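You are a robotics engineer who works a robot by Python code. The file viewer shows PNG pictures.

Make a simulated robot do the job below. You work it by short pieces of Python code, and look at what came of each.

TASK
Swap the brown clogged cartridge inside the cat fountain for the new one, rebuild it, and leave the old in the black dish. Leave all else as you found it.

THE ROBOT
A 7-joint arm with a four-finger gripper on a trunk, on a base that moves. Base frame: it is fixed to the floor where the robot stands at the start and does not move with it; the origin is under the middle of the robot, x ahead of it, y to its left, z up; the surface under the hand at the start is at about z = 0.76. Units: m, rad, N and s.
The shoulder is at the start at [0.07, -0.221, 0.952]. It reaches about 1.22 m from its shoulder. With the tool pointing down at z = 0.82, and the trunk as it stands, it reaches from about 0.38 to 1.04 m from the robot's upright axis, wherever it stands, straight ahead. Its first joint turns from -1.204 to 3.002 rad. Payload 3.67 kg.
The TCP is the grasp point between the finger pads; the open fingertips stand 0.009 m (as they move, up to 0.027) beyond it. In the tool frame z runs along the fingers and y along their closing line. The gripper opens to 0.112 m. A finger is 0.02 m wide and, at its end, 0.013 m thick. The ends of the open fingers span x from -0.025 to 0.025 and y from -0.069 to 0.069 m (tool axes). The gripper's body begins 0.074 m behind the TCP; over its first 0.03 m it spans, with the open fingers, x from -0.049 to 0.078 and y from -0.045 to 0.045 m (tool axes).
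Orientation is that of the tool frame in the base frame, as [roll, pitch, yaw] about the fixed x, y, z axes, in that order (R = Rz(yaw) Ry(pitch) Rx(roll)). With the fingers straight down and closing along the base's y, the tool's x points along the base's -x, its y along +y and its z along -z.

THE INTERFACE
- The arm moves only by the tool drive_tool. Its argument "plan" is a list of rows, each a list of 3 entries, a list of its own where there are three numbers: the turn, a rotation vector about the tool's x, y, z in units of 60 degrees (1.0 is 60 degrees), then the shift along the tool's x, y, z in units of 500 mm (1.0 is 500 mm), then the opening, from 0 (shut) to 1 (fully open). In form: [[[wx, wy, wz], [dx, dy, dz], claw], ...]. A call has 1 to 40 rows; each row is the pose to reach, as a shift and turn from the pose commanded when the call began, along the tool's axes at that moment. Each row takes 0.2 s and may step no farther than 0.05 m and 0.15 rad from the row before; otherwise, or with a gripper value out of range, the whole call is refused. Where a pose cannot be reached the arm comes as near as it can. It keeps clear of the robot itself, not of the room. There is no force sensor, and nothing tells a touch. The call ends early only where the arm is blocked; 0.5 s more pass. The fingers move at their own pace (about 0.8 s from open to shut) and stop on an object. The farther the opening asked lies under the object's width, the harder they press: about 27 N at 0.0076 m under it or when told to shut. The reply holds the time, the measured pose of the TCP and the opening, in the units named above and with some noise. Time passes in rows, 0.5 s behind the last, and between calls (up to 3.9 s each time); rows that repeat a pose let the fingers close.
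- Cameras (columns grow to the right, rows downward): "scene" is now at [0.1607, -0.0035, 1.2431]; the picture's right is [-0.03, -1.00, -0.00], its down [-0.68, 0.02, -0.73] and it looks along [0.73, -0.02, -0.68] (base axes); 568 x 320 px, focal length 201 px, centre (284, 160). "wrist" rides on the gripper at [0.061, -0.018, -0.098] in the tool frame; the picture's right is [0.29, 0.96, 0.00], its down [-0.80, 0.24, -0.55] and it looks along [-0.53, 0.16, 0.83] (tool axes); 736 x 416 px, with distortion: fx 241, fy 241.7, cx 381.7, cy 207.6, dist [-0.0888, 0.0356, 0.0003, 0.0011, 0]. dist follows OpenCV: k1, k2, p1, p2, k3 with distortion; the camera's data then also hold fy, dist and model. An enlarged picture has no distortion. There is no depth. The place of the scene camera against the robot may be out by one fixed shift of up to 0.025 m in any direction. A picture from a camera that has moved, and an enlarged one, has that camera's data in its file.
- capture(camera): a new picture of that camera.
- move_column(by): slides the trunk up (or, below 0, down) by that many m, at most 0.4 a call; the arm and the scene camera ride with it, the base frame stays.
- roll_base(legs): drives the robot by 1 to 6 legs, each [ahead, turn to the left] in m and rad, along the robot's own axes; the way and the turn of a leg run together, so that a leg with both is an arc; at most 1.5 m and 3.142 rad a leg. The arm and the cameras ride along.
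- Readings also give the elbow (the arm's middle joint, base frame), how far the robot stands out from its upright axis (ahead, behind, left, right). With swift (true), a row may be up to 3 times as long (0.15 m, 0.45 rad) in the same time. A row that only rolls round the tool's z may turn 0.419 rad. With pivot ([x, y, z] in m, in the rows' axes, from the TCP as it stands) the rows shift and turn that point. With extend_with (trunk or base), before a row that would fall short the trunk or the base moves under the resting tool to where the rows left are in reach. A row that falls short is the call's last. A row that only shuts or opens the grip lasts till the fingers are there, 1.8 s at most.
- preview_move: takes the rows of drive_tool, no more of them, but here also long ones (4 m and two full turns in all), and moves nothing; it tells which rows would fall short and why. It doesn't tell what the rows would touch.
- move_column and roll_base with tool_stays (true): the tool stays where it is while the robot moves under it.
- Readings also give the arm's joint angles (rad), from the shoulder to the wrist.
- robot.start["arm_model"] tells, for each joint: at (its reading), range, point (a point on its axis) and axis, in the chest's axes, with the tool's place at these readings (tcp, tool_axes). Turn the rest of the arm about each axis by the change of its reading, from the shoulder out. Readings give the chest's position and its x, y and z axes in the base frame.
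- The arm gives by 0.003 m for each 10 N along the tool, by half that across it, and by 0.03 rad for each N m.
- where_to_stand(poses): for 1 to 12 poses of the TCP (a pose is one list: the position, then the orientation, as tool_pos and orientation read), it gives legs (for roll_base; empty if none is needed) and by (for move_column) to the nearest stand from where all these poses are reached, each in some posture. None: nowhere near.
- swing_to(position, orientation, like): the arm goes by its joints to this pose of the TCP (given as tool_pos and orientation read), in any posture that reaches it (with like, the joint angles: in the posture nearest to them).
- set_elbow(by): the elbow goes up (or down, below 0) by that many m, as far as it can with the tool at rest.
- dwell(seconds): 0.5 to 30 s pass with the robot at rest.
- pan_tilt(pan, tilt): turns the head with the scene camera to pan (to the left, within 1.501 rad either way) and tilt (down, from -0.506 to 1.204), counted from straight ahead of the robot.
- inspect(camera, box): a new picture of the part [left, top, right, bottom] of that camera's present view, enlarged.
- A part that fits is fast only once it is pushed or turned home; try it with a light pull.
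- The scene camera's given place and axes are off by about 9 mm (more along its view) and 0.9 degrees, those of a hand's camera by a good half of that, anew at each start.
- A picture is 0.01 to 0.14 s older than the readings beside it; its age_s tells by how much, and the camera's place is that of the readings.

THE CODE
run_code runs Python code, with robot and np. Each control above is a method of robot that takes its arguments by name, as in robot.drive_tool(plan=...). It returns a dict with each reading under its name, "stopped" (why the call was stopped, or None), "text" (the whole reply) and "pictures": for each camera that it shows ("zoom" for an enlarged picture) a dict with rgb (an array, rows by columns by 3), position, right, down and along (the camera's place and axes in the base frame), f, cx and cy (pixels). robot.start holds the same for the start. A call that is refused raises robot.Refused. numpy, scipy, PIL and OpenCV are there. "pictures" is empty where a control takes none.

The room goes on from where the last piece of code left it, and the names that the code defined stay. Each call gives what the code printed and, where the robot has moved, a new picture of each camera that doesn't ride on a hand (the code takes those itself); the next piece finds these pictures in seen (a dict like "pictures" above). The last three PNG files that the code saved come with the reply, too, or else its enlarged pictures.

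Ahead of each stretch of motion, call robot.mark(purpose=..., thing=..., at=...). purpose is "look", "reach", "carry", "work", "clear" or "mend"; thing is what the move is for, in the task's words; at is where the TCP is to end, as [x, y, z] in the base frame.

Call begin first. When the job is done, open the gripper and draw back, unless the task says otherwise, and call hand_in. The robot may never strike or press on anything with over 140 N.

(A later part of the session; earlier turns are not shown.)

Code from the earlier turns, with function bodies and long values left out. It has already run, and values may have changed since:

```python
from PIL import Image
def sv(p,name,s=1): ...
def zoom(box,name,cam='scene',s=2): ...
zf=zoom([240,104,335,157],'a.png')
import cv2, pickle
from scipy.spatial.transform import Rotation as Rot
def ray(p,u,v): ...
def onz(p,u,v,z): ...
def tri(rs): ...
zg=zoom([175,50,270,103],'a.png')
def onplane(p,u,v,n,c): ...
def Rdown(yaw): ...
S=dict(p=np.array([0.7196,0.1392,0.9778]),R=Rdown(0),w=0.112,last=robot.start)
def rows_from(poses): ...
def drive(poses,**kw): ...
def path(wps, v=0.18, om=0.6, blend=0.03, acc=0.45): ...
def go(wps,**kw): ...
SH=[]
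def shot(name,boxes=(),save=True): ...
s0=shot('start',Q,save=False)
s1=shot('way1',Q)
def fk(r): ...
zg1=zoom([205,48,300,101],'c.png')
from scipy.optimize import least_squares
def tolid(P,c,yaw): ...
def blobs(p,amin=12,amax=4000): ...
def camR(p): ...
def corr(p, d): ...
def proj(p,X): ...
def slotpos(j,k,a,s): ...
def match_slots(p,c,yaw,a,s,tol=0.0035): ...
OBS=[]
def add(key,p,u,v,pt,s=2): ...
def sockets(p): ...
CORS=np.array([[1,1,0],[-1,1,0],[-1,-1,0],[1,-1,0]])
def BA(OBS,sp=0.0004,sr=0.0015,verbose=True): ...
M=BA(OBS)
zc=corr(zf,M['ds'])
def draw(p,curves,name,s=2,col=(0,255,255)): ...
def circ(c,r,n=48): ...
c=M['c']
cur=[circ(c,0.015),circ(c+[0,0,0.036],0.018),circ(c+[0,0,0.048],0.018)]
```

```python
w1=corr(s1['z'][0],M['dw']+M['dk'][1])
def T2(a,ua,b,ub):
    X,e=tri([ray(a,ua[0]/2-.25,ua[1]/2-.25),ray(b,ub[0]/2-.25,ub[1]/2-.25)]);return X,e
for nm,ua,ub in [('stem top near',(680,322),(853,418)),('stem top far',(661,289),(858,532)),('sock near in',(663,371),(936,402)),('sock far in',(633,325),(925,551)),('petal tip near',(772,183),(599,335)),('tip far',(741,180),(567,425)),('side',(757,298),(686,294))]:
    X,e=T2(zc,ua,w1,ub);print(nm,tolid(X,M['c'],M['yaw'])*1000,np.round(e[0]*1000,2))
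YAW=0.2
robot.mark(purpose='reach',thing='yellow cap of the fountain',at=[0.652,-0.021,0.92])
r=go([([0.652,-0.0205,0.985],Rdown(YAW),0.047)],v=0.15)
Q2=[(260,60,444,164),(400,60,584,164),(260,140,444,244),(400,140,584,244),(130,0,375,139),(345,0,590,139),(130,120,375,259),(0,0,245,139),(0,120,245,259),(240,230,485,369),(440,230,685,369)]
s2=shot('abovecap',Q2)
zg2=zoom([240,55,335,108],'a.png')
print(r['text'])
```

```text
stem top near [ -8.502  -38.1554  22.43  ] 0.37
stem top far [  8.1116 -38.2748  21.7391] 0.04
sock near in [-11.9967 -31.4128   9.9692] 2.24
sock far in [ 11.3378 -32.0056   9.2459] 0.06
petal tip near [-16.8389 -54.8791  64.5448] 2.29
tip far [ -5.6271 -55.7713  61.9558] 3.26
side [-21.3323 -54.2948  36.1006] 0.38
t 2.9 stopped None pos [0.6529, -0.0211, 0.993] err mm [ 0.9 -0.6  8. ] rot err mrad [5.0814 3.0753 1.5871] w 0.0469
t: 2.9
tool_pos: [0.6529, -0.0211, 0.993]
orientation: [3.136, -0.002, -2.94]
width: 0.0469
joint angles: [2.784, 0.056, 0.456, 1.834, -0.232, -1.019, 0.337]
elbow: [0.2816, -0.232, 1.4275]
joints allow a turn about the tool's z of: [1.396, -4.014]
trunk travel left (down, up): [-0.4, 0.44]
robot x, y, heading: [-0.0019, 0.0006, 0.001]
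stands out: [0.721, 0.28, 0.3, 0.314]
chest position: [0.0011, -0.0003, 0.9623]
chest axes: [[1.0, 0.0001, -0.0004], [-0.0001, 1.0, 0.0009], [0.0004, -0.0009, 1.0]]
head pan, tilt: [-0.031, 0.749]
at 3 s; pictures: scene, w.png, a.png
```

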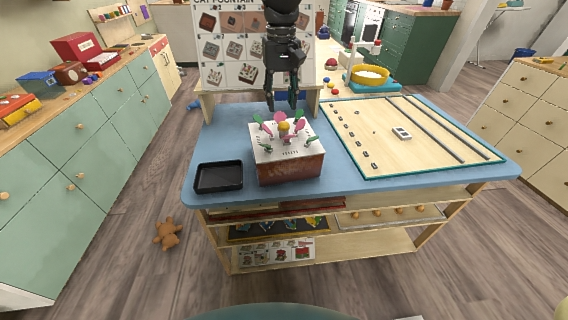

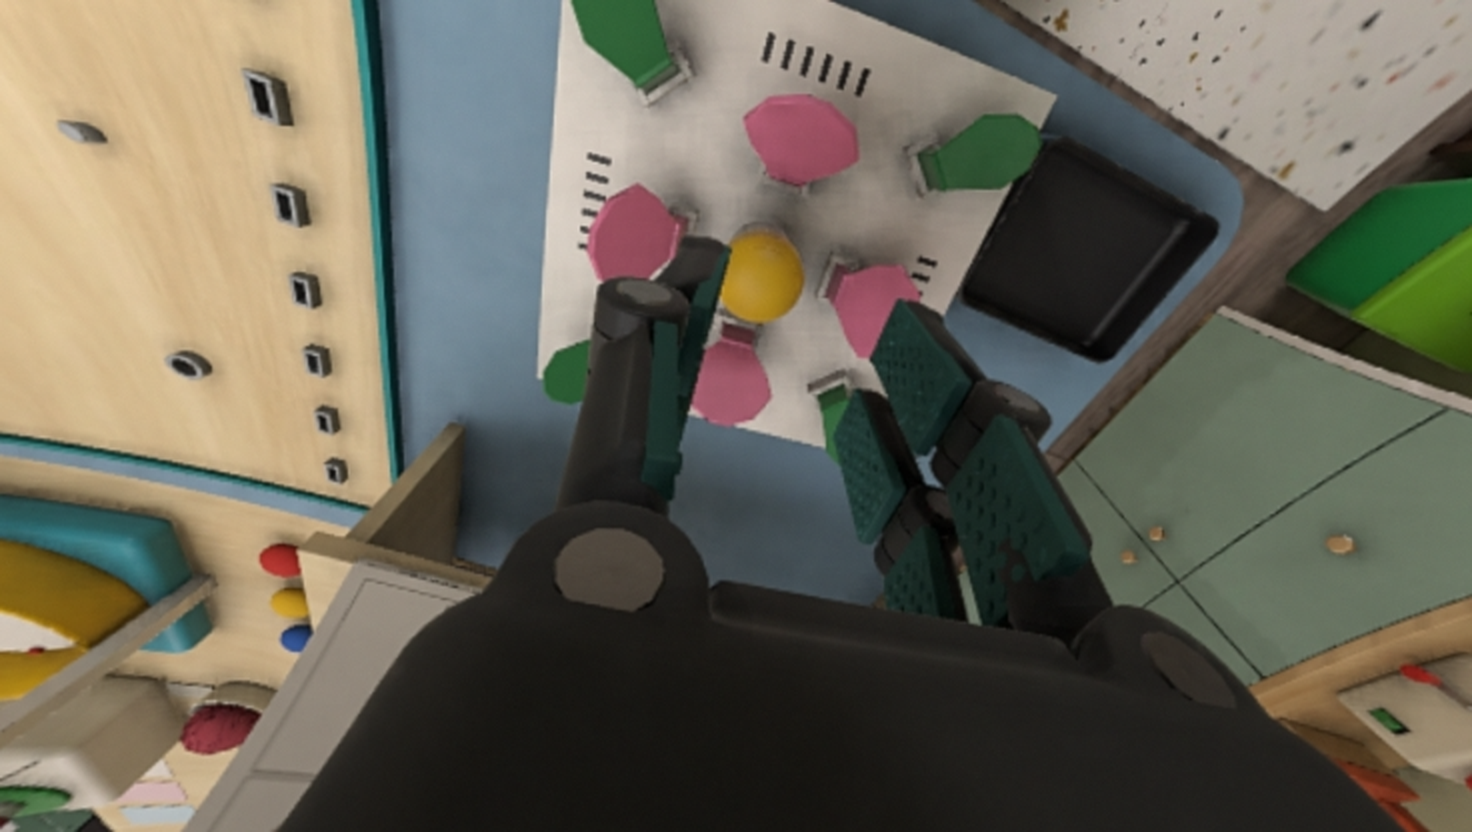

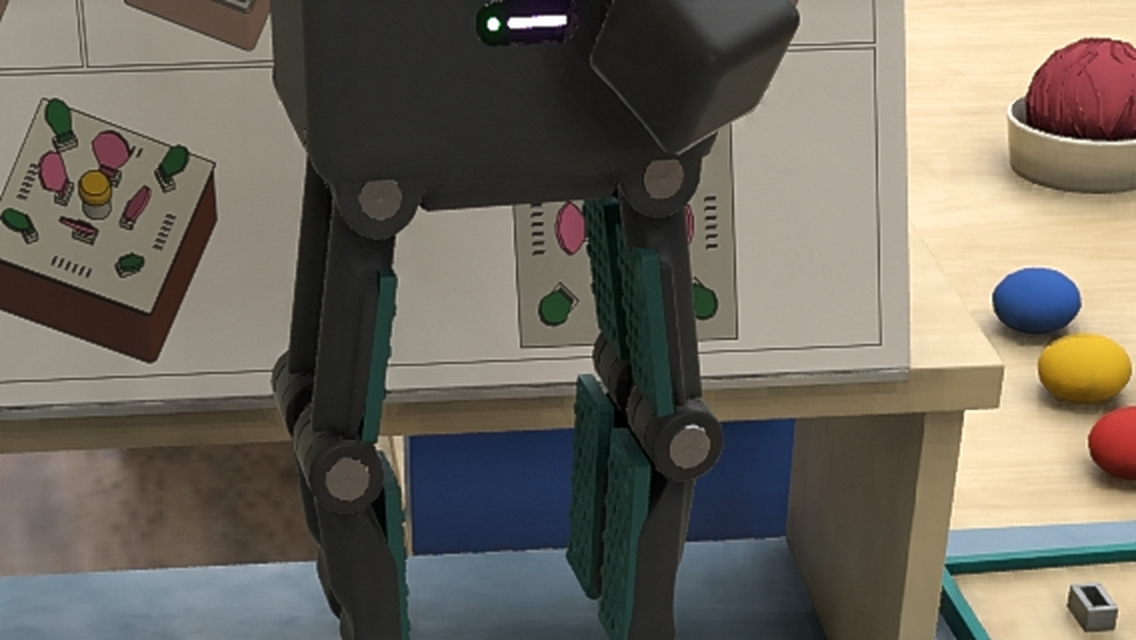

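```python
S['p']=S['p']+[0.001,-0.0003,0.0087]
zg2b=zoom([240,75,335,128],'a.png')
sv(s2['z'][2],'b.png',2);sv(s2['z'][3],'c.png',2)
```

```text
at 3 s; pictures: a.png, b.png, c.png
```

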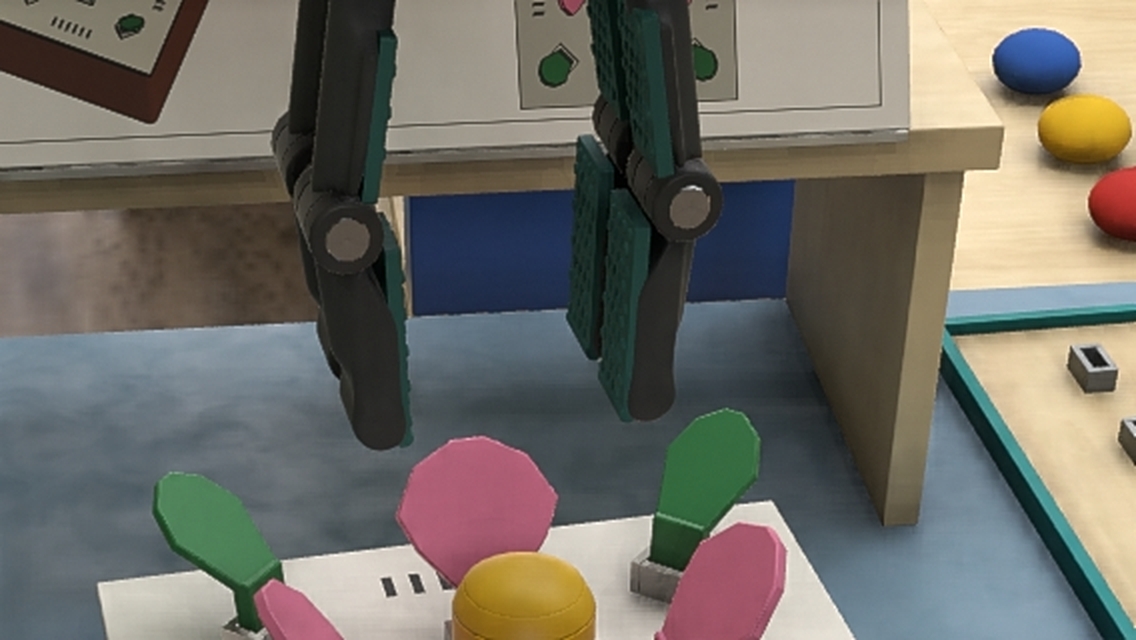

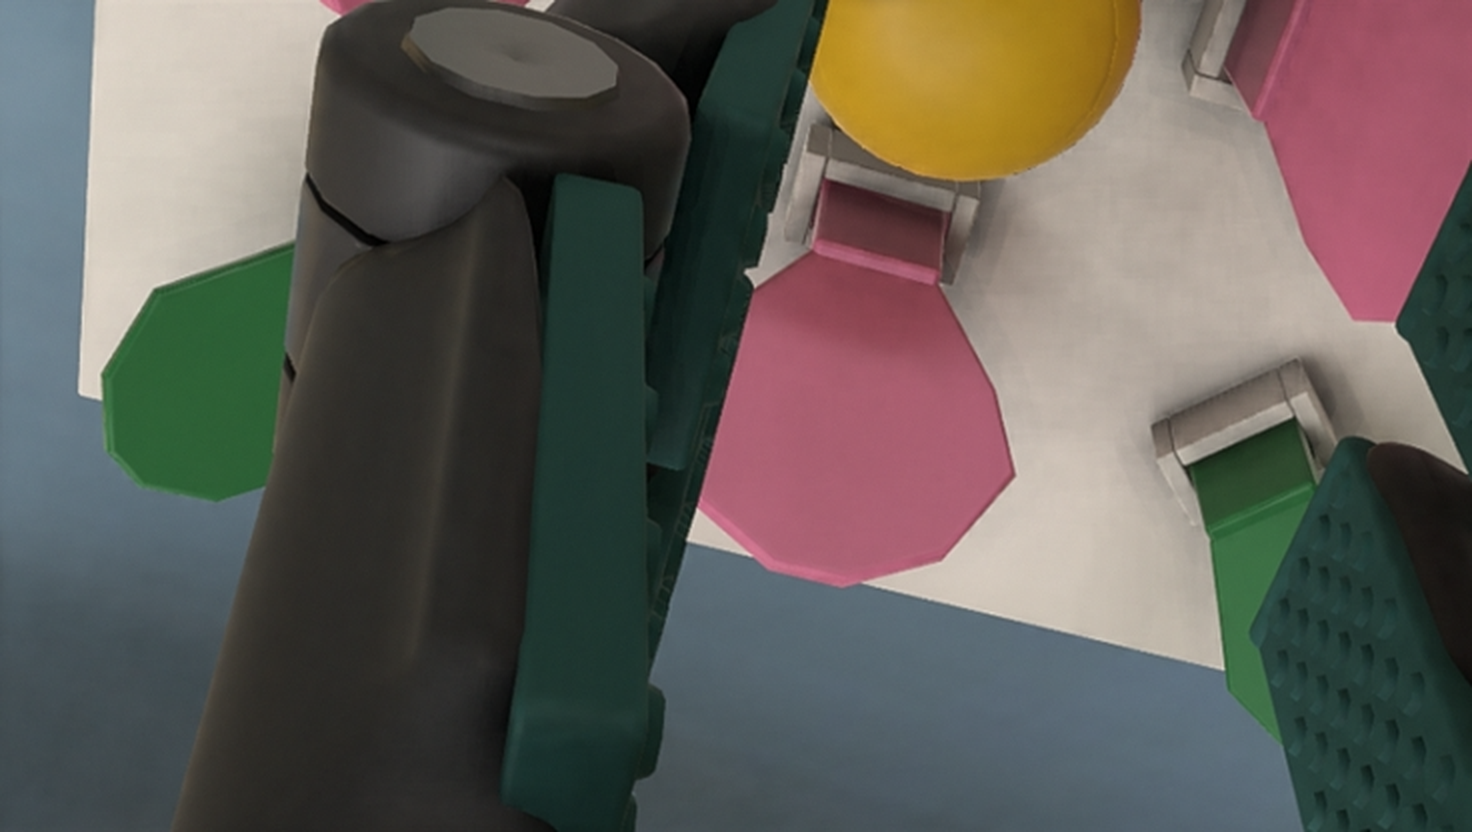

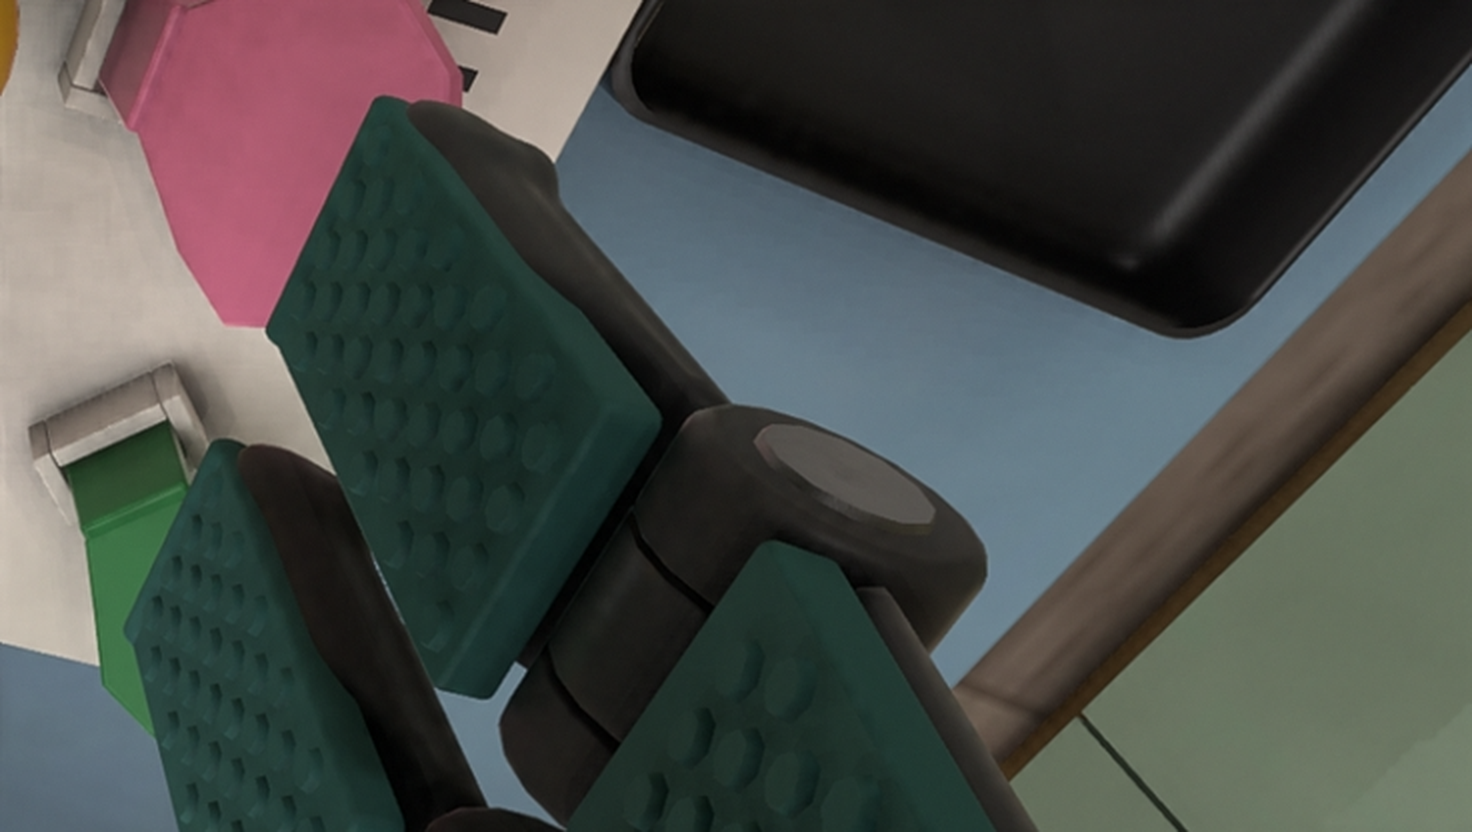

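```python
sv(s2['z'][9],'a.png',2);sv(s2['z'][10],'b.png',2);sv(s2['z'][7],'c.png',2)
```

```text
at 3 s; pictures: a.png, b.png, c.png
```

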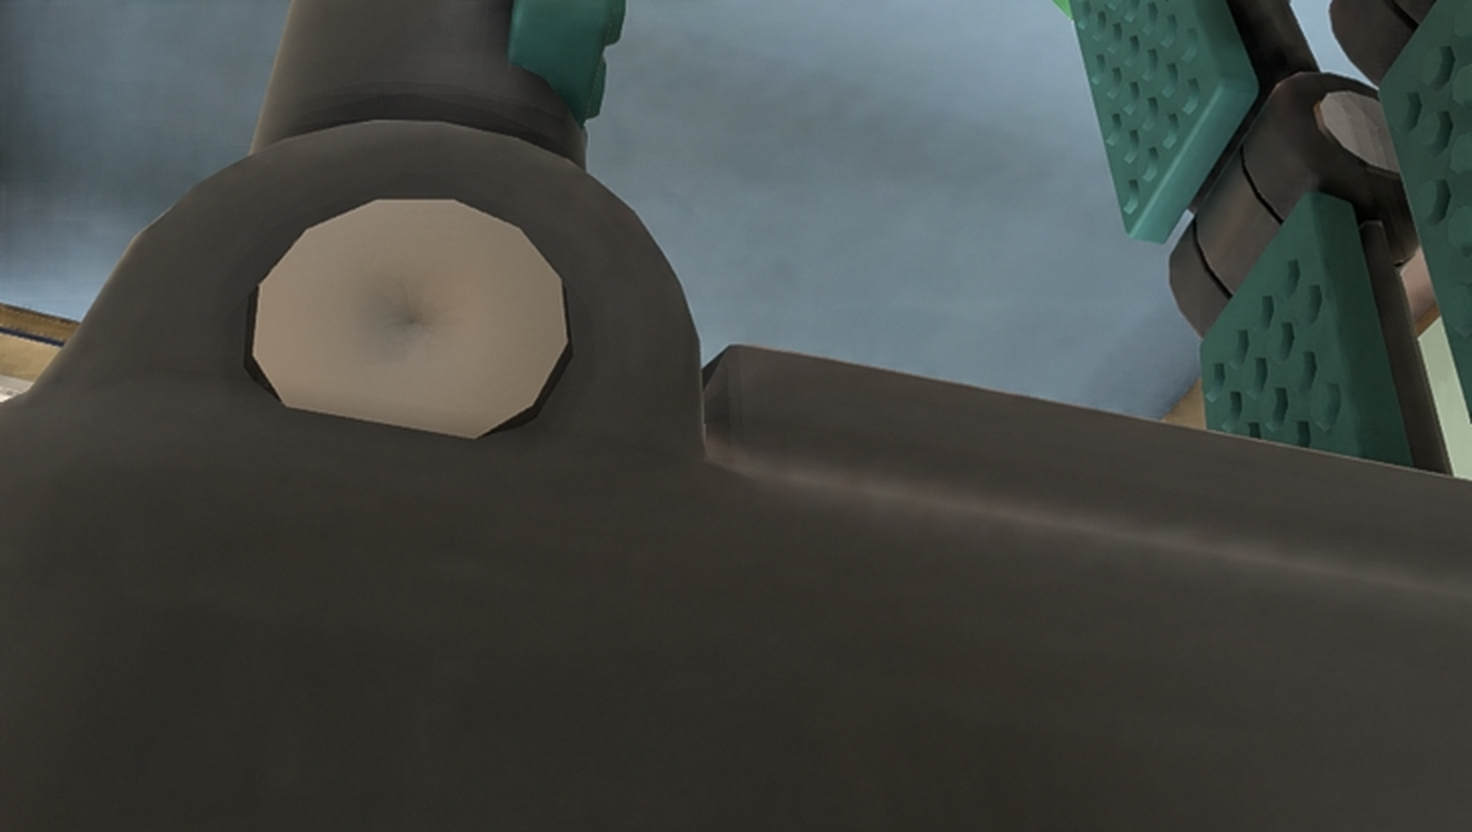

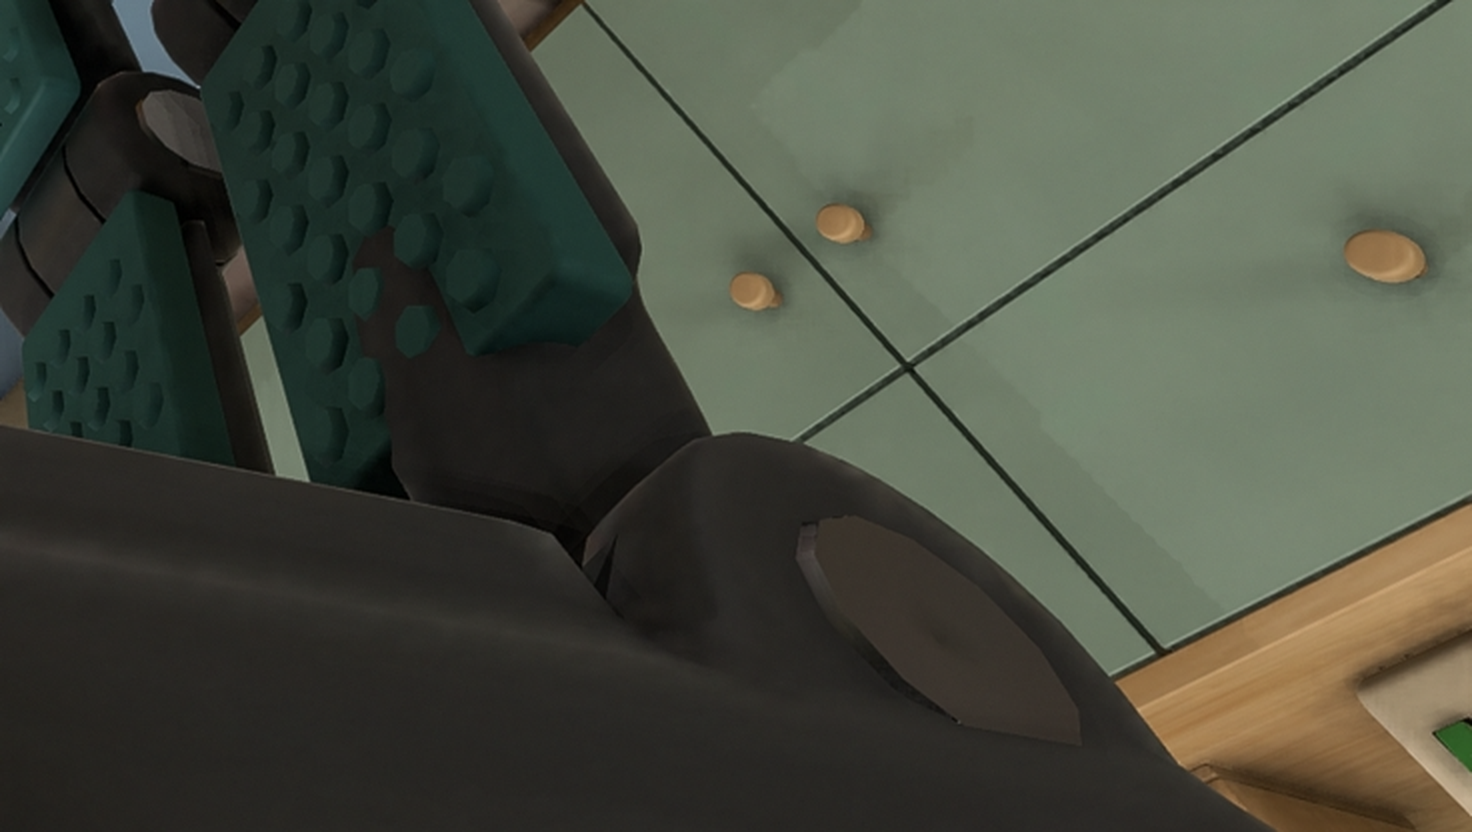

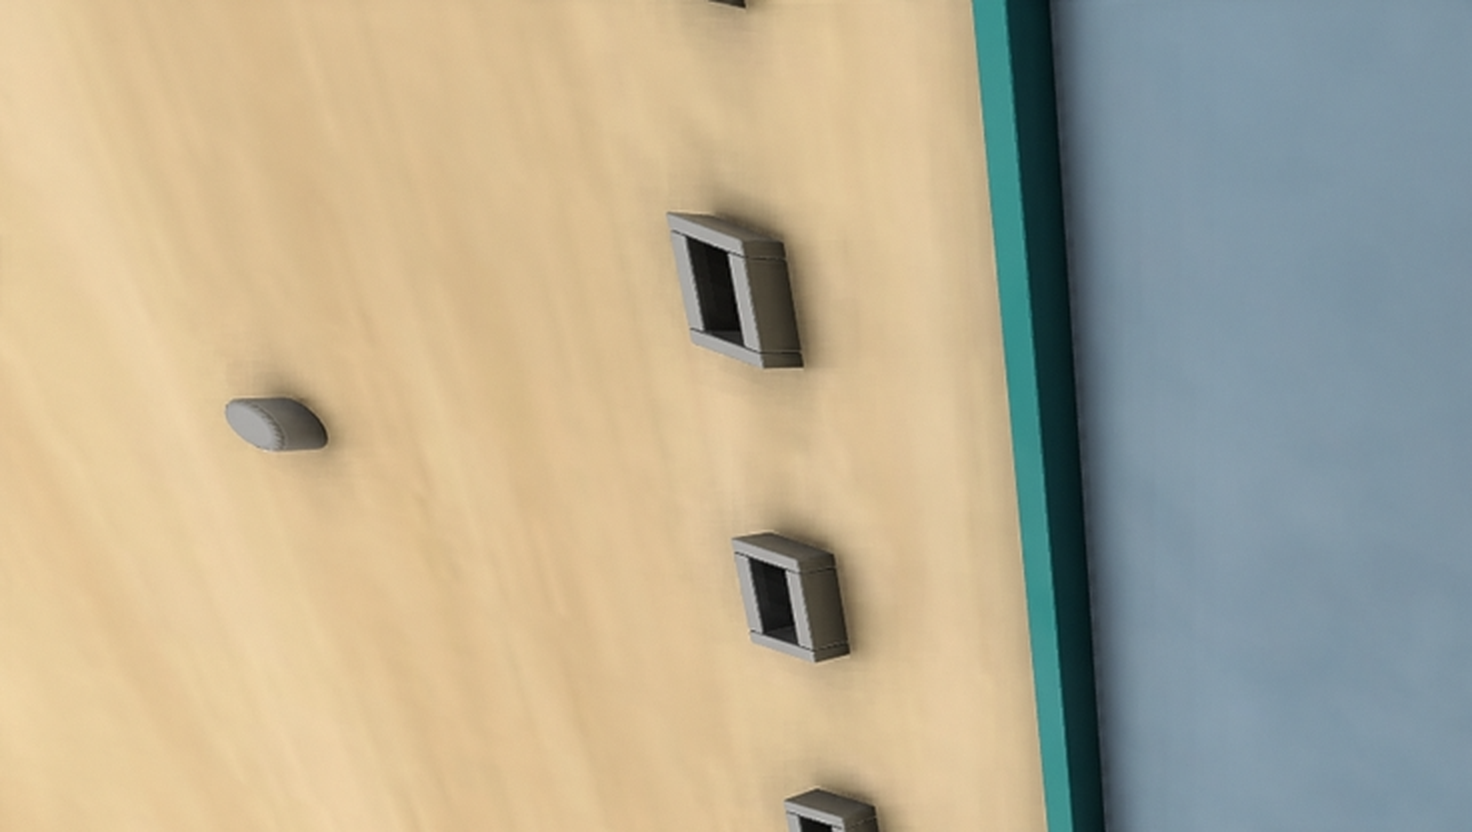

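```python
sv(s2['z'][8],'a.png',2);sv(s1['z'][3],'b.png',2);sv(s2['z'][5],'c.png',2)
```

```text
at 3 s; pictures: a.png, b.png, c.png
```

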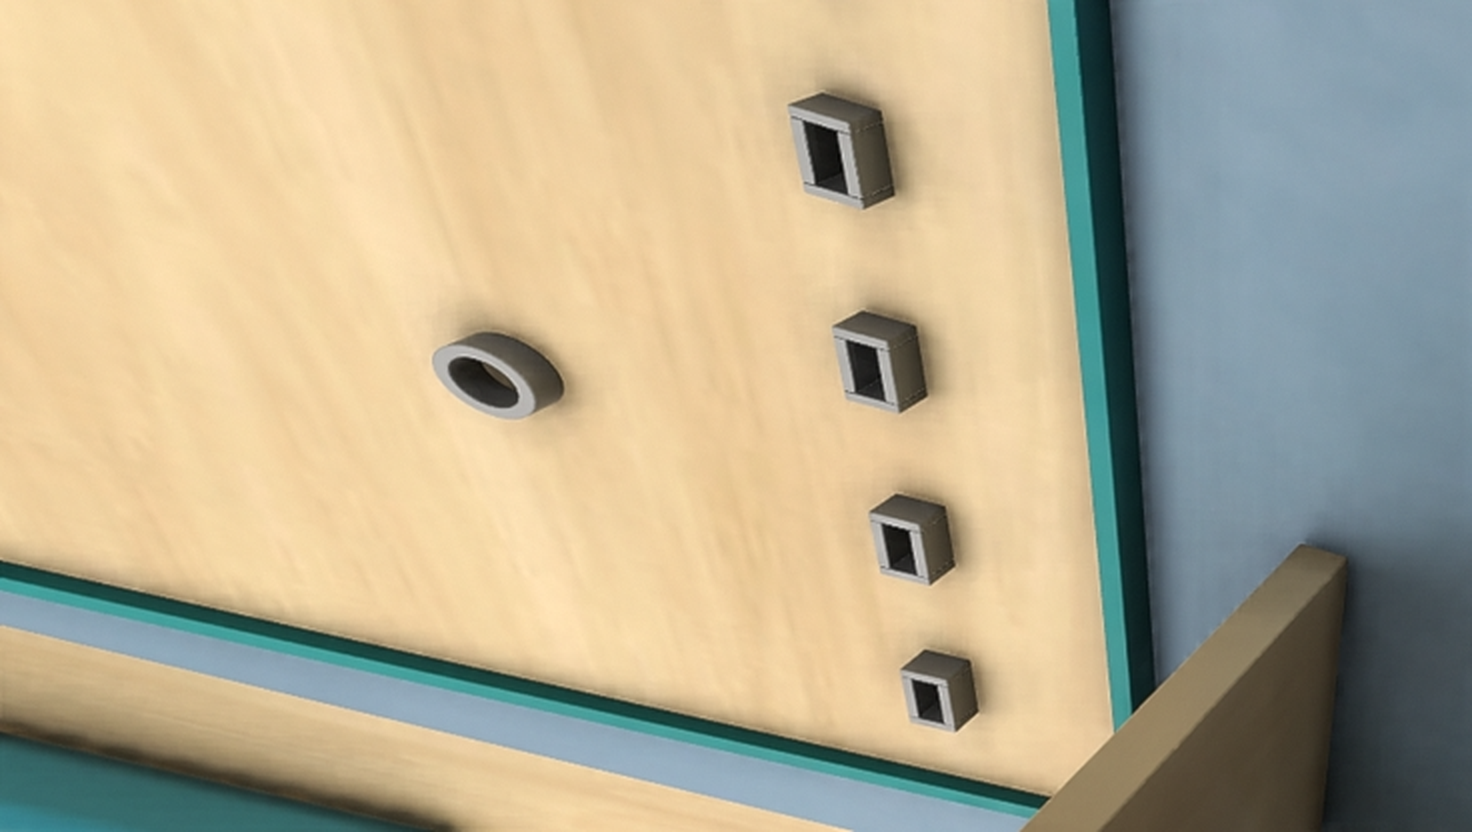

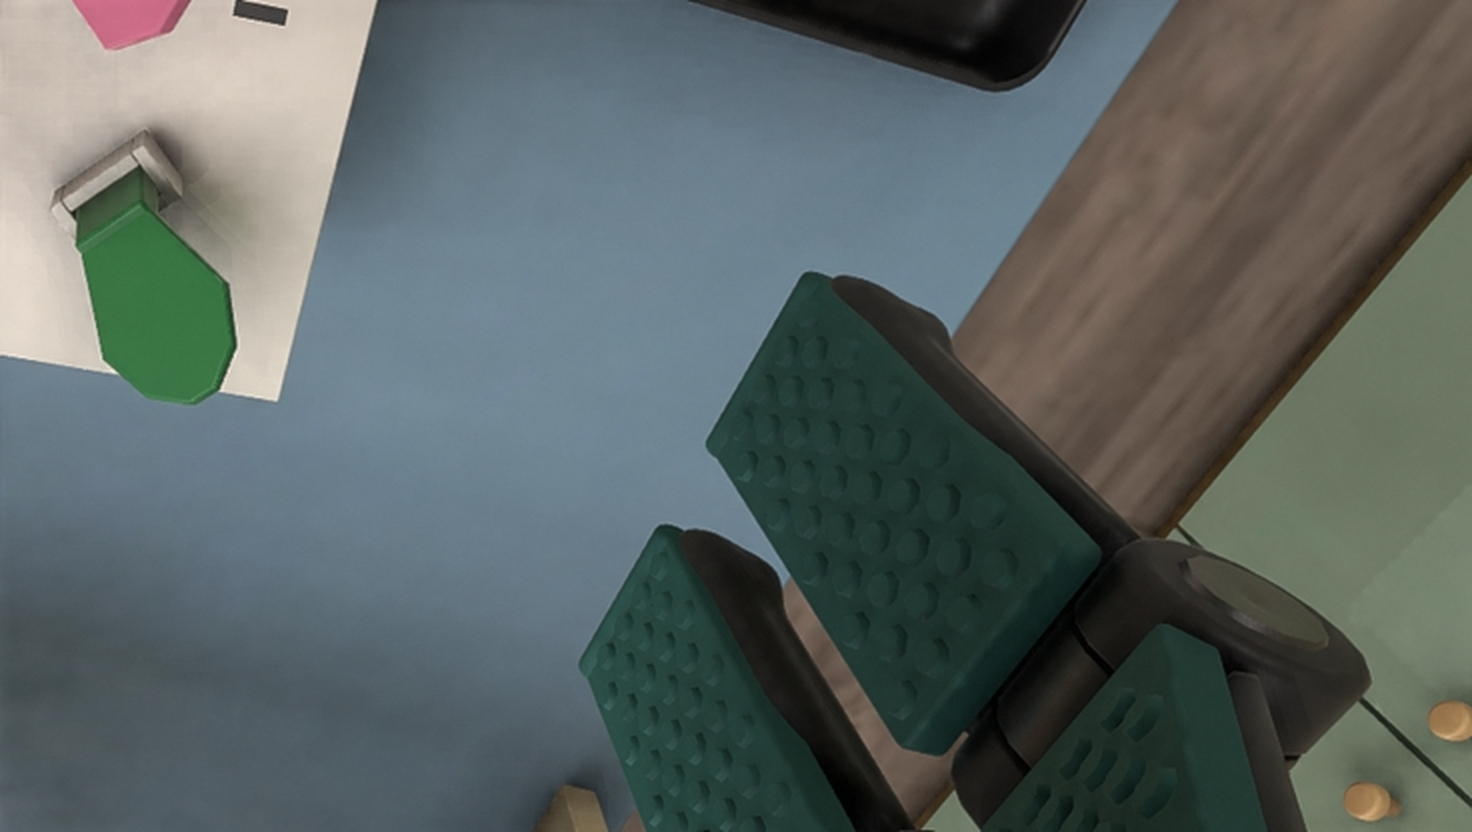

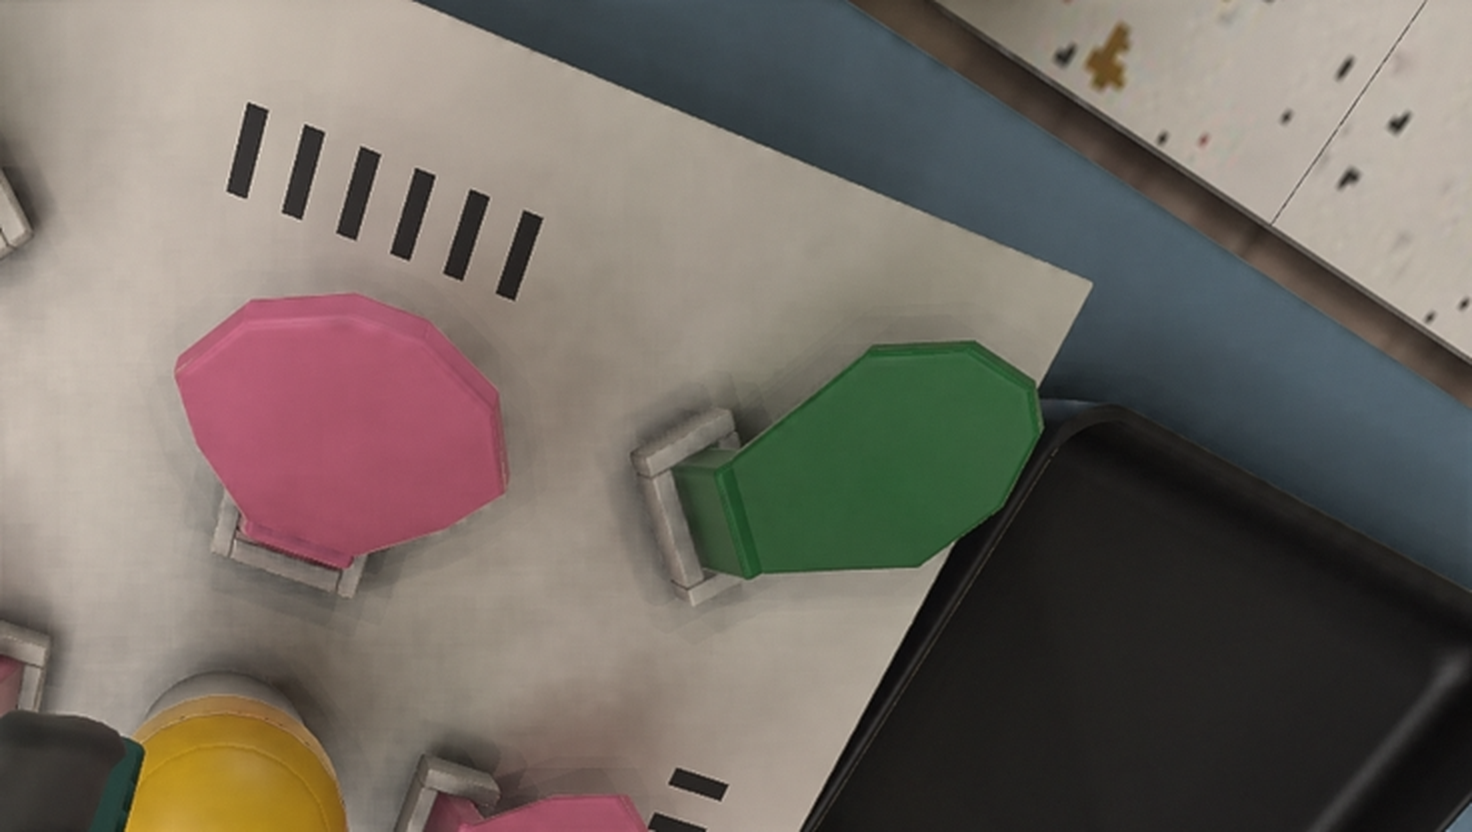

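```python
for p in s2['z']:
    for u,v,pt in match_slots(corr(p,M['dw']),M['c'],M['yaw'],M['a'],M['s']): OBS.append((2,p,u,v,pt))
add(2,s2['z'][5],1092,284,('cor',1));add(2,s2['z'][2],79,395,('cor',3));add(1,s1['z'][3],278,401,('cor',0))
for n,(u,v) in dict(s6=(716,290),s5=(773,600),peg=(253,424)).items(): add(2,s2['z'][7],u,v,('pt',n))
for n,(u,v) in dict(s4=(826,158),s3=(865,367),s2=(900,546),s1=(927,698),ring=(483,382)).items(): add(2,s2['z'][8],u,v,('pt',n))
WID={0:0.112,1:0.085,2:0.047}
for k,p,d in [(0,zg,dict(lp=(391,223),rp=(651,222),lk=(249,398),rk=(864,394))),(1,zg1,dict(lp=(380,70),rp=(686,61),lk=(275,346),rk=(840,322))),(2,zg2,dict(lp=(379,199),rp=(663,179),lk=(347,479),rk=(690,446)))]:
    for n,(u,v) in d.items(): add('scene',p,u,v,('g',n,k))
add(0,s0['z'][5],1079,96,('g','rk',0));add(1,s1['z'][2],792,113,('g','rk',1));add(1,s1['z'][3],1258,598,('g','lk',1))
add(2,s2['z'][2],516,55,('g','rk',2));add(2,s2['z'][3],846,472,('g','lk',2));add(2,s2['z'][9],412,319,('g','rp',2));add(2,s2['z'][10],938,635,('g','lp',2))
for n,(u,v) in dict(A=(375,97),B=(266,331),C=(212,440),D=(123,634)).items(): add(2,s2['z'][3],u,v,('g',n,2))
for n,(u,v) in dict(A=(803,271),B=(705,447),C=(658,525),D=(578,666)).items(): add(1,s1['z'][3],u,v,('g',n,1))
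def Hgiven():
    ps=[];Rs=[]
    for s in SH:
        R=Rot.from_euler('xyz',s['r']['orientation']);f=s['full']
        ps.append(R.inv().apply(f['position']-np.array(s['r']['tool_pos'])));Rs.append((R.inv()*camR(f)).as_quat())
    return np.array(ps),Rot.from_quat(Rs)
hp,hR=Hgiven();print(hp,(hR*hR.mean().inv()).as_rotvec()*1000)
Hp=np.array([0.061,-0.018,-0.0976]);HR=hR.mean()
def toolpose(p):
    R=camR(p)*HR.inv();return np.array(p['position'])-R.apply(Hp),R
def gfeat(g,n,w):
    xp,yp,zp,xk,c,L,xa,xb,e,lt=g
    zk=zp+np.sqrt(L*L-(w/2+c-yp)**2)
    if n in('lp','rp'): return np.array([xp,yp*(1 if n[0]=='l' else -1),zp])
    if n in('lk','rk'): return np.array([xk,(w/2+c)*(1 if n[0]=='l' else -1),zk])
    return np.array([dict(A=xa,B=xb,C=-xb,D=-xa)[n],w/2+e,zk+lt])
def BA(OBS,sp=0.0004,sr=0.0015,verbose=True):
    names=sorted({o[4][1] for o in OBS if o[4][0]=='pt'});keys=sorted({o[0] for o in OBS if o[0]!='scene'})
    x0=np.r_[0.652,-0.021,0.859,0.2,0.079,0.008,0.1,np.zeros(12),0.026,0.0275,-0.075,0.026,0.012,0.055,0.025,0.005,0,0.047,np.zeros(6*len(keys))]
    for n in names:
        o=[o for o in OBS if o[4]==('pt',n)][-1];x0=np.r_[x0,onz(o[1],o[2],o[3],0.775)]
    b=29
    def unpack(x):
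        return dict(c=x[:3],yaw=x[3],a=x[4],s=x[5],h=x[6],ds=x[7:13],dw=x[13:19],g=x[19:29],dk={k:x[b+6*i:b+6+6*i] for i,k in enumerate(keys)},pts={n:x[b+6*len(keys)+3*i:b+3+6*len(keys)+3*i] for i,n in enumerate(names)})
    def res(x):
        M=unpack(x);Rl=Rot.from_euler('z',M['yaw']);out=[];cache={}
        TP={k:toolpose(corr(SH[k]['full'],M['dk'][k])) for k in keys}
        for key,p,u,v,pt in OBS:
            if id(p) not in cache: cache[id(p)]=corr(p,M['ds']) if key=='scene' else corr(corr(p,M['dk'][key]),M['dw'])
            sg=0.6
            if pt[0]=='slot': X=M['c']+Rl.apply(slotpos(pt[1],pt[2],M['a'],M['s']));sg=0.35
            elif pt[0]=='cor': X=M['c']+Rl.apply(CORS[pt[1]]*M['h'])
            elif pt[0]=='g':
                t,R=TP[pt[2]];X=t+R.apply(gfeat(M['g'],pt[1],WID[pt[2]]));sg=0.7 if key=='scene' else 1.5
            else: X=M['pts'][pt[1]]
            out+=list((proj(cache[id(p)],X)[0]-[u,v])/sg)
        out+=list(M['ds'][:3]/0.02)+list(M['ds'][3:]/0.012)+list(M['dw'][:3]/0.0035)+list(M['dw'][3:]/0.006)
        out+=[(gfeat(M['g'],'A',0.112)[2]-0.009)/0.0005,(M['g'][6]-0.025)/0.0005,M['g'][8]/0.001,(M['h']-0.1)/0.0003,(M['s']-0.008)/0.00002]
        for k in keys: out+=list(M['dk'][k][:3]/sp)+list(M['dk'][k][3:]/sr)
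        ss=[n for n in names if n[0]=='s' and n[1].isdigit()]
        zm=np.mean([M['pts'][n][2] for n in ss]);out+=[(M['pts'][n][2]-zm)/0.0001 for n in ss]
        return np.array(out)
    sol=least_squares(res,x0,x_scale=0.001,loss='soft_l1',f_scale=2);M=unpack(sol.x)
    cov=np.linalg.pinv(sol.jac.T@sol.jac);sd=unpack(np.sqrt(np.diag(cov)))
    if verbose:
        print('rms',np.sqrt(np.mean(sol.fun[:2*len(OBS)]**2)),'max',np.abs(sol.fun[:2*len(OBS)]).max())
        for k in ('c','yaw','a','s','h','ds','dw','g'): print(k,np.round(M[k],4),'+-',np.round(sd[k],4))
        for k in keys:
            t,R=toolpose(corr(SH[k]['full'],M['dk'][k]))
            print('shot',k,M['dk'][k]*1000,'tool',t,'reading-tool',(np.array(SH[k]['r']['tool_pos'])-t)*1000,'rot vs cmd',(R*SH[k]['R'].inv()).as_rotvec()*1000)
        for n in names: print(n,M['pts'][n],sd['pts'][n])
        for i,o in enumerate(OBS):
            e=sol.fun[2*i:2*i+2]
            if np.abs(e).max()>2.5: print(o[0],o[4],e)
    M['res']=sol.fun
    return M
M=BA(OBS)
```

```text
[[ 0.0613 -0.0184 -0.0963]
 [ 0.0613 -0.0178 -0.0974]
 [ 0.0614 -0.0196 -0.0986]] [[-0.7472  2.3359  1.232 ]
 [ 0.8195 -2.793  -0.7921]
 [-0.0723  0.4571 -0.4399]]
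code22:26: RuntimeWarning: invalid value encountered in sqrt
  zk=zp+np.sqrt(L*L-(w/2+c-yp)**2)
rms 0.6166575785680853 max 3.191217258139621
c [ 0.6552 -0.0301  0.8628] +- [0.0006 0.0003 0.0011]
yaw 0.2033 +- 0.0015
a 0.0791 +- 0.0001
s 0.008 +- 0.0
h 0.0999 +- 0.0002
ds [ 0.0083  0.014  -0.0048  0.0003  0.0058 -0.0042] +- [0.0009 0.0008 0.0013 0.0008 0.0013 0.0011]
dw [-0.008   0.0021 -0.0025 -0.001   0.005  -0.0006] +- [0.0002 0.0004 0.0011 0.0014 0.0012 0.0011]
g [ 0.0264  0.0281 -0.0773  0.0266  0.0129  0.0557  0.0249  0.0051  0.0002  0.0485] +- [0.0005 0.0001 0.0011 0.0005 0.0001 0.0002 0.0002 0.0002 0.0004 0.001 ]
shot 0 [-0.2618  1.6283  0.0116  0.0397  0.3859 -0.9046] tool [0.7201 0.1387 0.978 ] reading-tool [-0.8432  0.2428  0.5289] rot vs cmd [-0.0275  0.3227  0.327 ]
shot 1 [ 0.1225 -0.6594  0.0074 -0.005   0.6369  0.5993] tool [0.6605 0.0502 1.0292] reading-tool [ 0.6461 -0.106   0.372 ] rot vs cmd [2.3439 2.6974 1.2294]
shot 2 [ 0.2083 -0.1671  0.0106 -0.2997 -0.001  -0.4608] tool [ 0.6526 -0.0226  0.9939] reading-tool [ 0.2884  1.4982 -0.8731] rot vs cmd [4.9784 3.1506 2.4108]
peg [ 0.8045 -0.3996  0.7719] [0.0011 0.0012 0.0014]
ring [ 0.9639 -0.378   0.7713] [0.0016 0.0014 0.0016]
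s1 [ 1.026  -0.271   0.7757] [0.0014 0.001  0.0013]
s2 [ 0.967  -0.2792  0.7757] [0.0012 0.0009 0.0013]
s3 [ 0.9083 -0.2871  0.7756] [0.0011 0.0009 0.0013]
s4 [ 0.8492 -0.2954  0.7757] [0.001  0.0009 0.0013]
s5 [ 0.7902 -0.3035  0.7757] [0.0009 0.0008 0.0013]
s6 [ 0.7309 -0.3118  0.7757] [0.0009 0.0008 0.0013]
s7 [ 0.6713 -0.3201  0.7757] [0.001  0.0009 0.0013]
s8 [ 0.6117 -0.328   0.7757] [0.001  0.0009 0.0013]
scene ('cor', 1) [ 2.3446 -2.7045]
0 ('pt', 's3') [-3.1912 -0.8887]
at 3 s; pictures: none, as the robot has not moved
```

```python
def tipz(w): return gfeat(M['g'],'A',w)[2]
def W(p,dk=None): return corr(p if dk is None else corr(p,dk),M['dw'])
def SC(p): return corr(p,M['ds'])
LC=M['c'].copy();LY=M['yaw']
BIAS=dict(p=np.array([-0.0004,-0.0016,0.0001]),r=np.array([0.005,0.003,0.002]))
def cmd(p,R): return np.array(p,float)-BIAS['p'],Rot.from_rotvec(-BIAS['r'])*R
def wp(p,R,w,v=None):
    a,b=cmd(p,R);return (a,b,w) if v is None else (a,b,w,v)
def pnp(s,c=None,yaw=None,extra=()):
    c=LC if c is None else c;yaw=LY if yaw is None else yaw
    ob=[];Rl=Rot.from_euler('z',yaw)
    for p in s['z']:
        for u,v,pt in match_slots(W(p),c,yaw,M['a'],M['s']): ob.append((p,u,v,c+Rl.apply(slotpos(pt[1],pt[2],M['a'],M['s']))))
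    ob+=list(extra)
    def res(d): return np.r_[np.concatenate([(proj(W(p,d),X)[0]-[u,v])/0.5 for p,u,v,X in ob]),d[:3]/0.001,d[3:]/0.002]
    sol=least_squares(res,np.zeros(6),x_scale=0.001,loss='soft_l1');s['dk']=sol.x
    t,R=toolpose(corr(s['full'],sol.x));s['tool']=(t,R)
    print('pnp n',len(ob),len({tuple(np.round(o[3],4)) for o in ob}),'rms',np.sqrt(np.mean(sol.fun[:-6]**2)).round(2),'dk',sol.x*1000,'tool',t,'in lid mm',tolid(t,c,yaw)*1000,'rot vs lid',(R*Rdown(yaw).inv()).as_rotvec()*1000)
    print('   bias p',(t-s['p'])*1000,'r',(R*s['R'].inv()).as_rotvec()*1000)
    return t,R
print(tipz(0.036),tipz(0.047),tipz(0.03))
ZCAP=LC[2]+0.0335+tipz(0.036)
Rl=Rdown(LY)
robot.mark(purpose='reach',thing='yellow cap of the fountain',at=[LC[0],LC[1],ZCAP])
r=go([wp([LC[0],LC[1],0.965],Rl,0.047,0.1),wp([LC[0],LC[1],ZCAP],Rl,0.047,0.06)])
Q3=[(260,0,444,104),(400,0,584,104),(260,80,444,184),(400,80,584,184),(190,60,374,164),(310,110,494,214),(190,140,374,244),(470,110,654,214)]
s3=shot('atcap',Q3);t,R=pnp(s3)
z=zoom([240,95,335,148],'a.png')
```

```text
0.026826117301309245 0.026267869816425968 0.026900015428143867
t 4.4 stopped None pos [0.6552, -0.0297, 0.9231] err mm [-0.4055 -1.2231  0.0246] rot err mrad [-1.8363 -1.4627  0.2919] w 0.0469
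pnp n 16 9 rms 0.41 dk [-0.595   0.0557  0.4246 -0.6308 -1.2526 -0.3839] tool [ 0.6551 -0.0295  0.9229] in lid mm [ 0.0187  0.5679 60.0702] rot vs lid [-6.5246 -4.0986 -2.3378]
   bias p [-0.4964 -1.04   -0.1559] r [-1.5252 -1.0979 -0.3373]
at 4 s; pictures: scene, w.png, a.png
```

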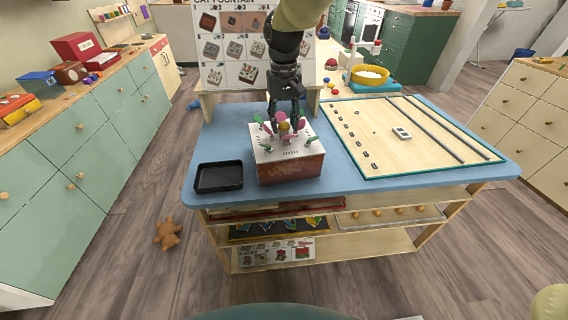

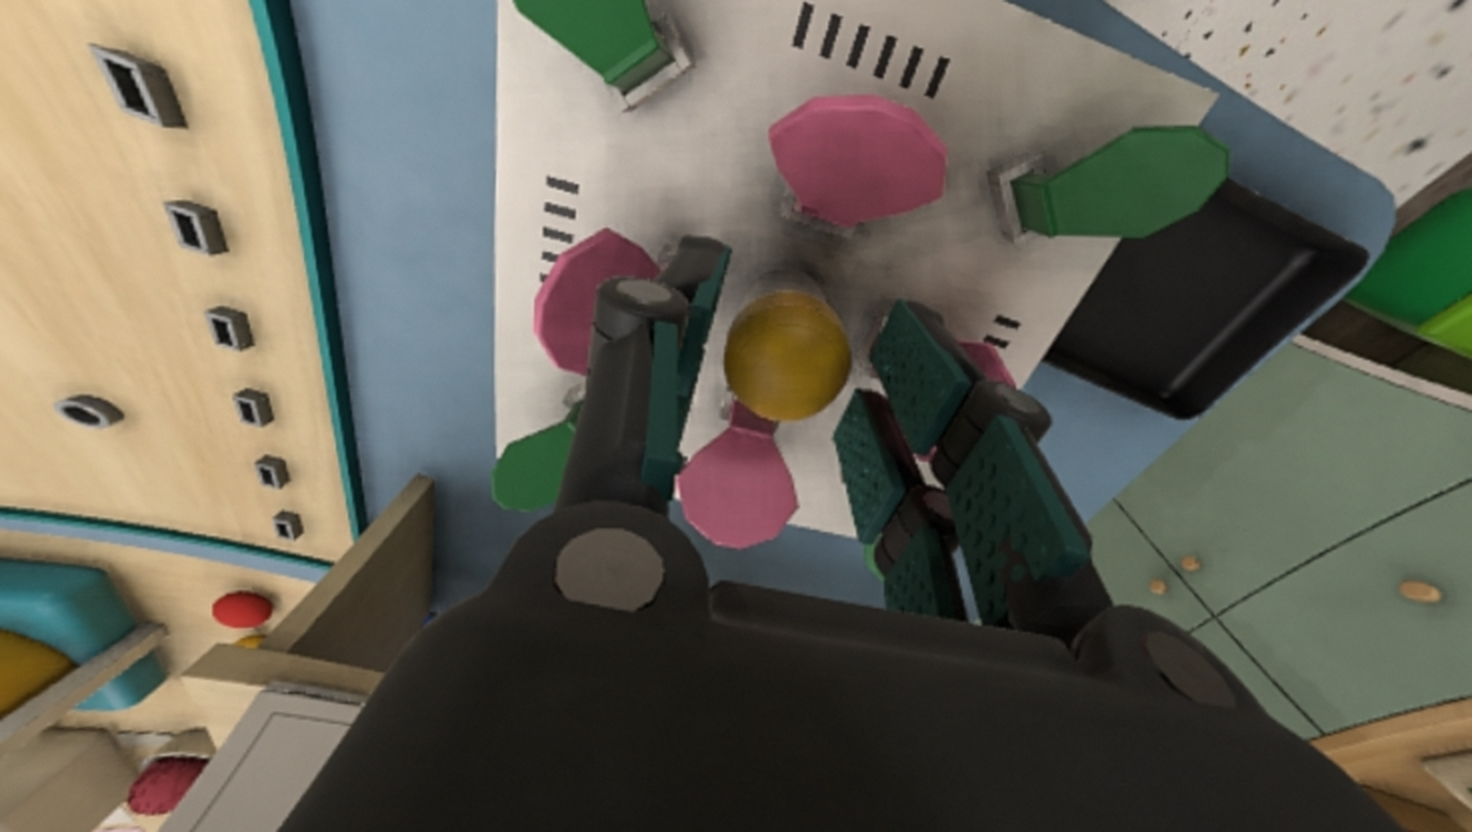

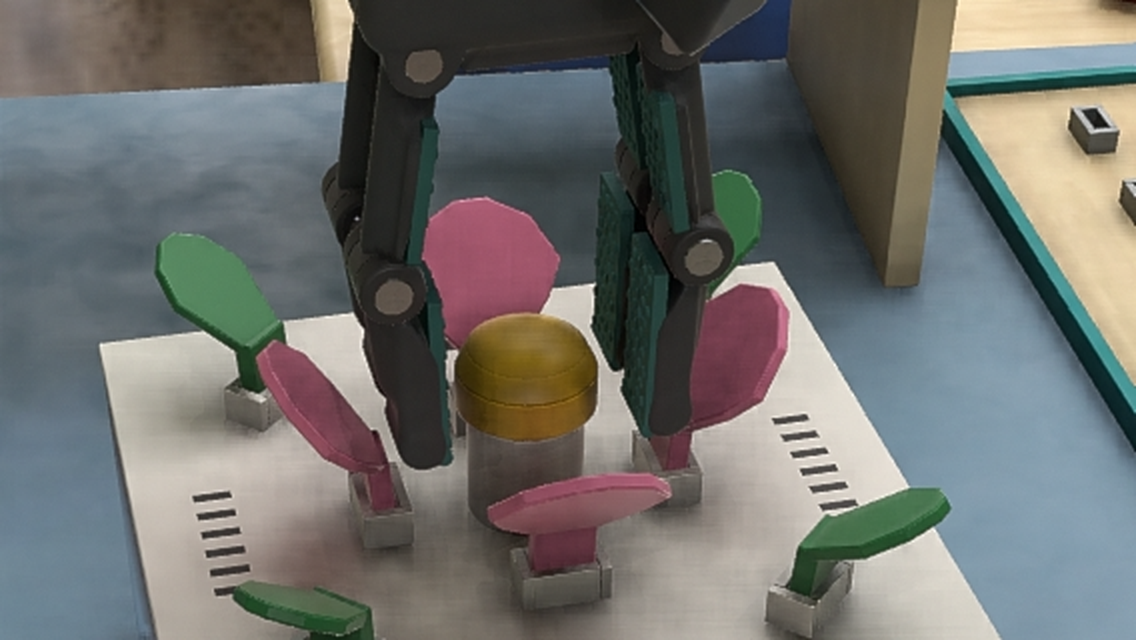

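```python
BIAS=dict(p=np.array([-0.0004,-0.0011,0.0]),r=np.zeros(3))
p0,R0=cmd([LC[0],LC[1],ZCAP],Rl)
r=drive([(p0,R0,0.038),(p0,R0,0.027),(p0,R0,0.027)])
s4=shot('capgrip',Q3,save=False);t,R=pnp(s4)
CAPGRIP=(t.copy(),R)
robot.mark(purpose='work',thing='yellow cap of the fountain',at=[LC[0],LC[1],ZCAP+0.06])
r=go([wp([LC[0],LC[1],ZCAP+0.02],Rl,0.027,0.03),wp([LC[0],LC[1],ZCAP+0.06],Rl,0.027,0.09)],blend=0.005)
s5=shot('caplift',Q3);t,R=pnp(s5)
z=zoom([240,90,335,143],'a.png')
```

```text
t 5.4 stopped None pos [0.6543, -0.0287, 0.9238] err mm [-1.3055  0.2769  0.6246] rot err mrad [ 4.3219 -3.1981 -2.6904] w 0.034
pnp n 16 9 rms 0.43 dk [-0.1775 -0.5227 -0.4355 -0.0325 -1.0905 -0.1729] tool [ 0.6546 -0.0302  0.9237] in lid mm [-0.5773 -0.0168 60.8044] rot vs lid [ 3.5425 -4.9305 -2.1845]
   bias p [-0.9621 -1.233   0.4782] r [ 3.5425 -4.9305 -2.1845]
t 7.3 stopped None pos [0.6543, -0.0278, 0.9828] err mm [-1.3055  1.1769 -0.3754] rot err mrad [ 4.1214 -2.2185 -2.6922] w 0.034
Traceback (most recent call last):
  File "code24", line 9, in <module>
    s5=shot('caplift',Q3);t,R=pnp(s5)
                              ~~~^^^^
  File "code23", line 17, in pnp
    sol=least_squares(res,np.zeros(6),x_scale=0.001,loss='soft_l1');s['dk']=sol.x
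  File "code23", line 16, in res
    def res(d): return np.r_[np.concatenate([(proj(W(p,d),X)[0]-[u,v])/0.5 for p,u,v,X in ob]),d[:3]/0.001,d[3:]/0.002]
                             ~~~~~~~~~~~~~~^^^^^^^^^^^^^^^^^^^^^^^^^^^^^^^^^^^^^^^^^^^^^^^^^^^
ValueError: need at least one array to concatenate
at 7 s; pictures: scene, w.png
```

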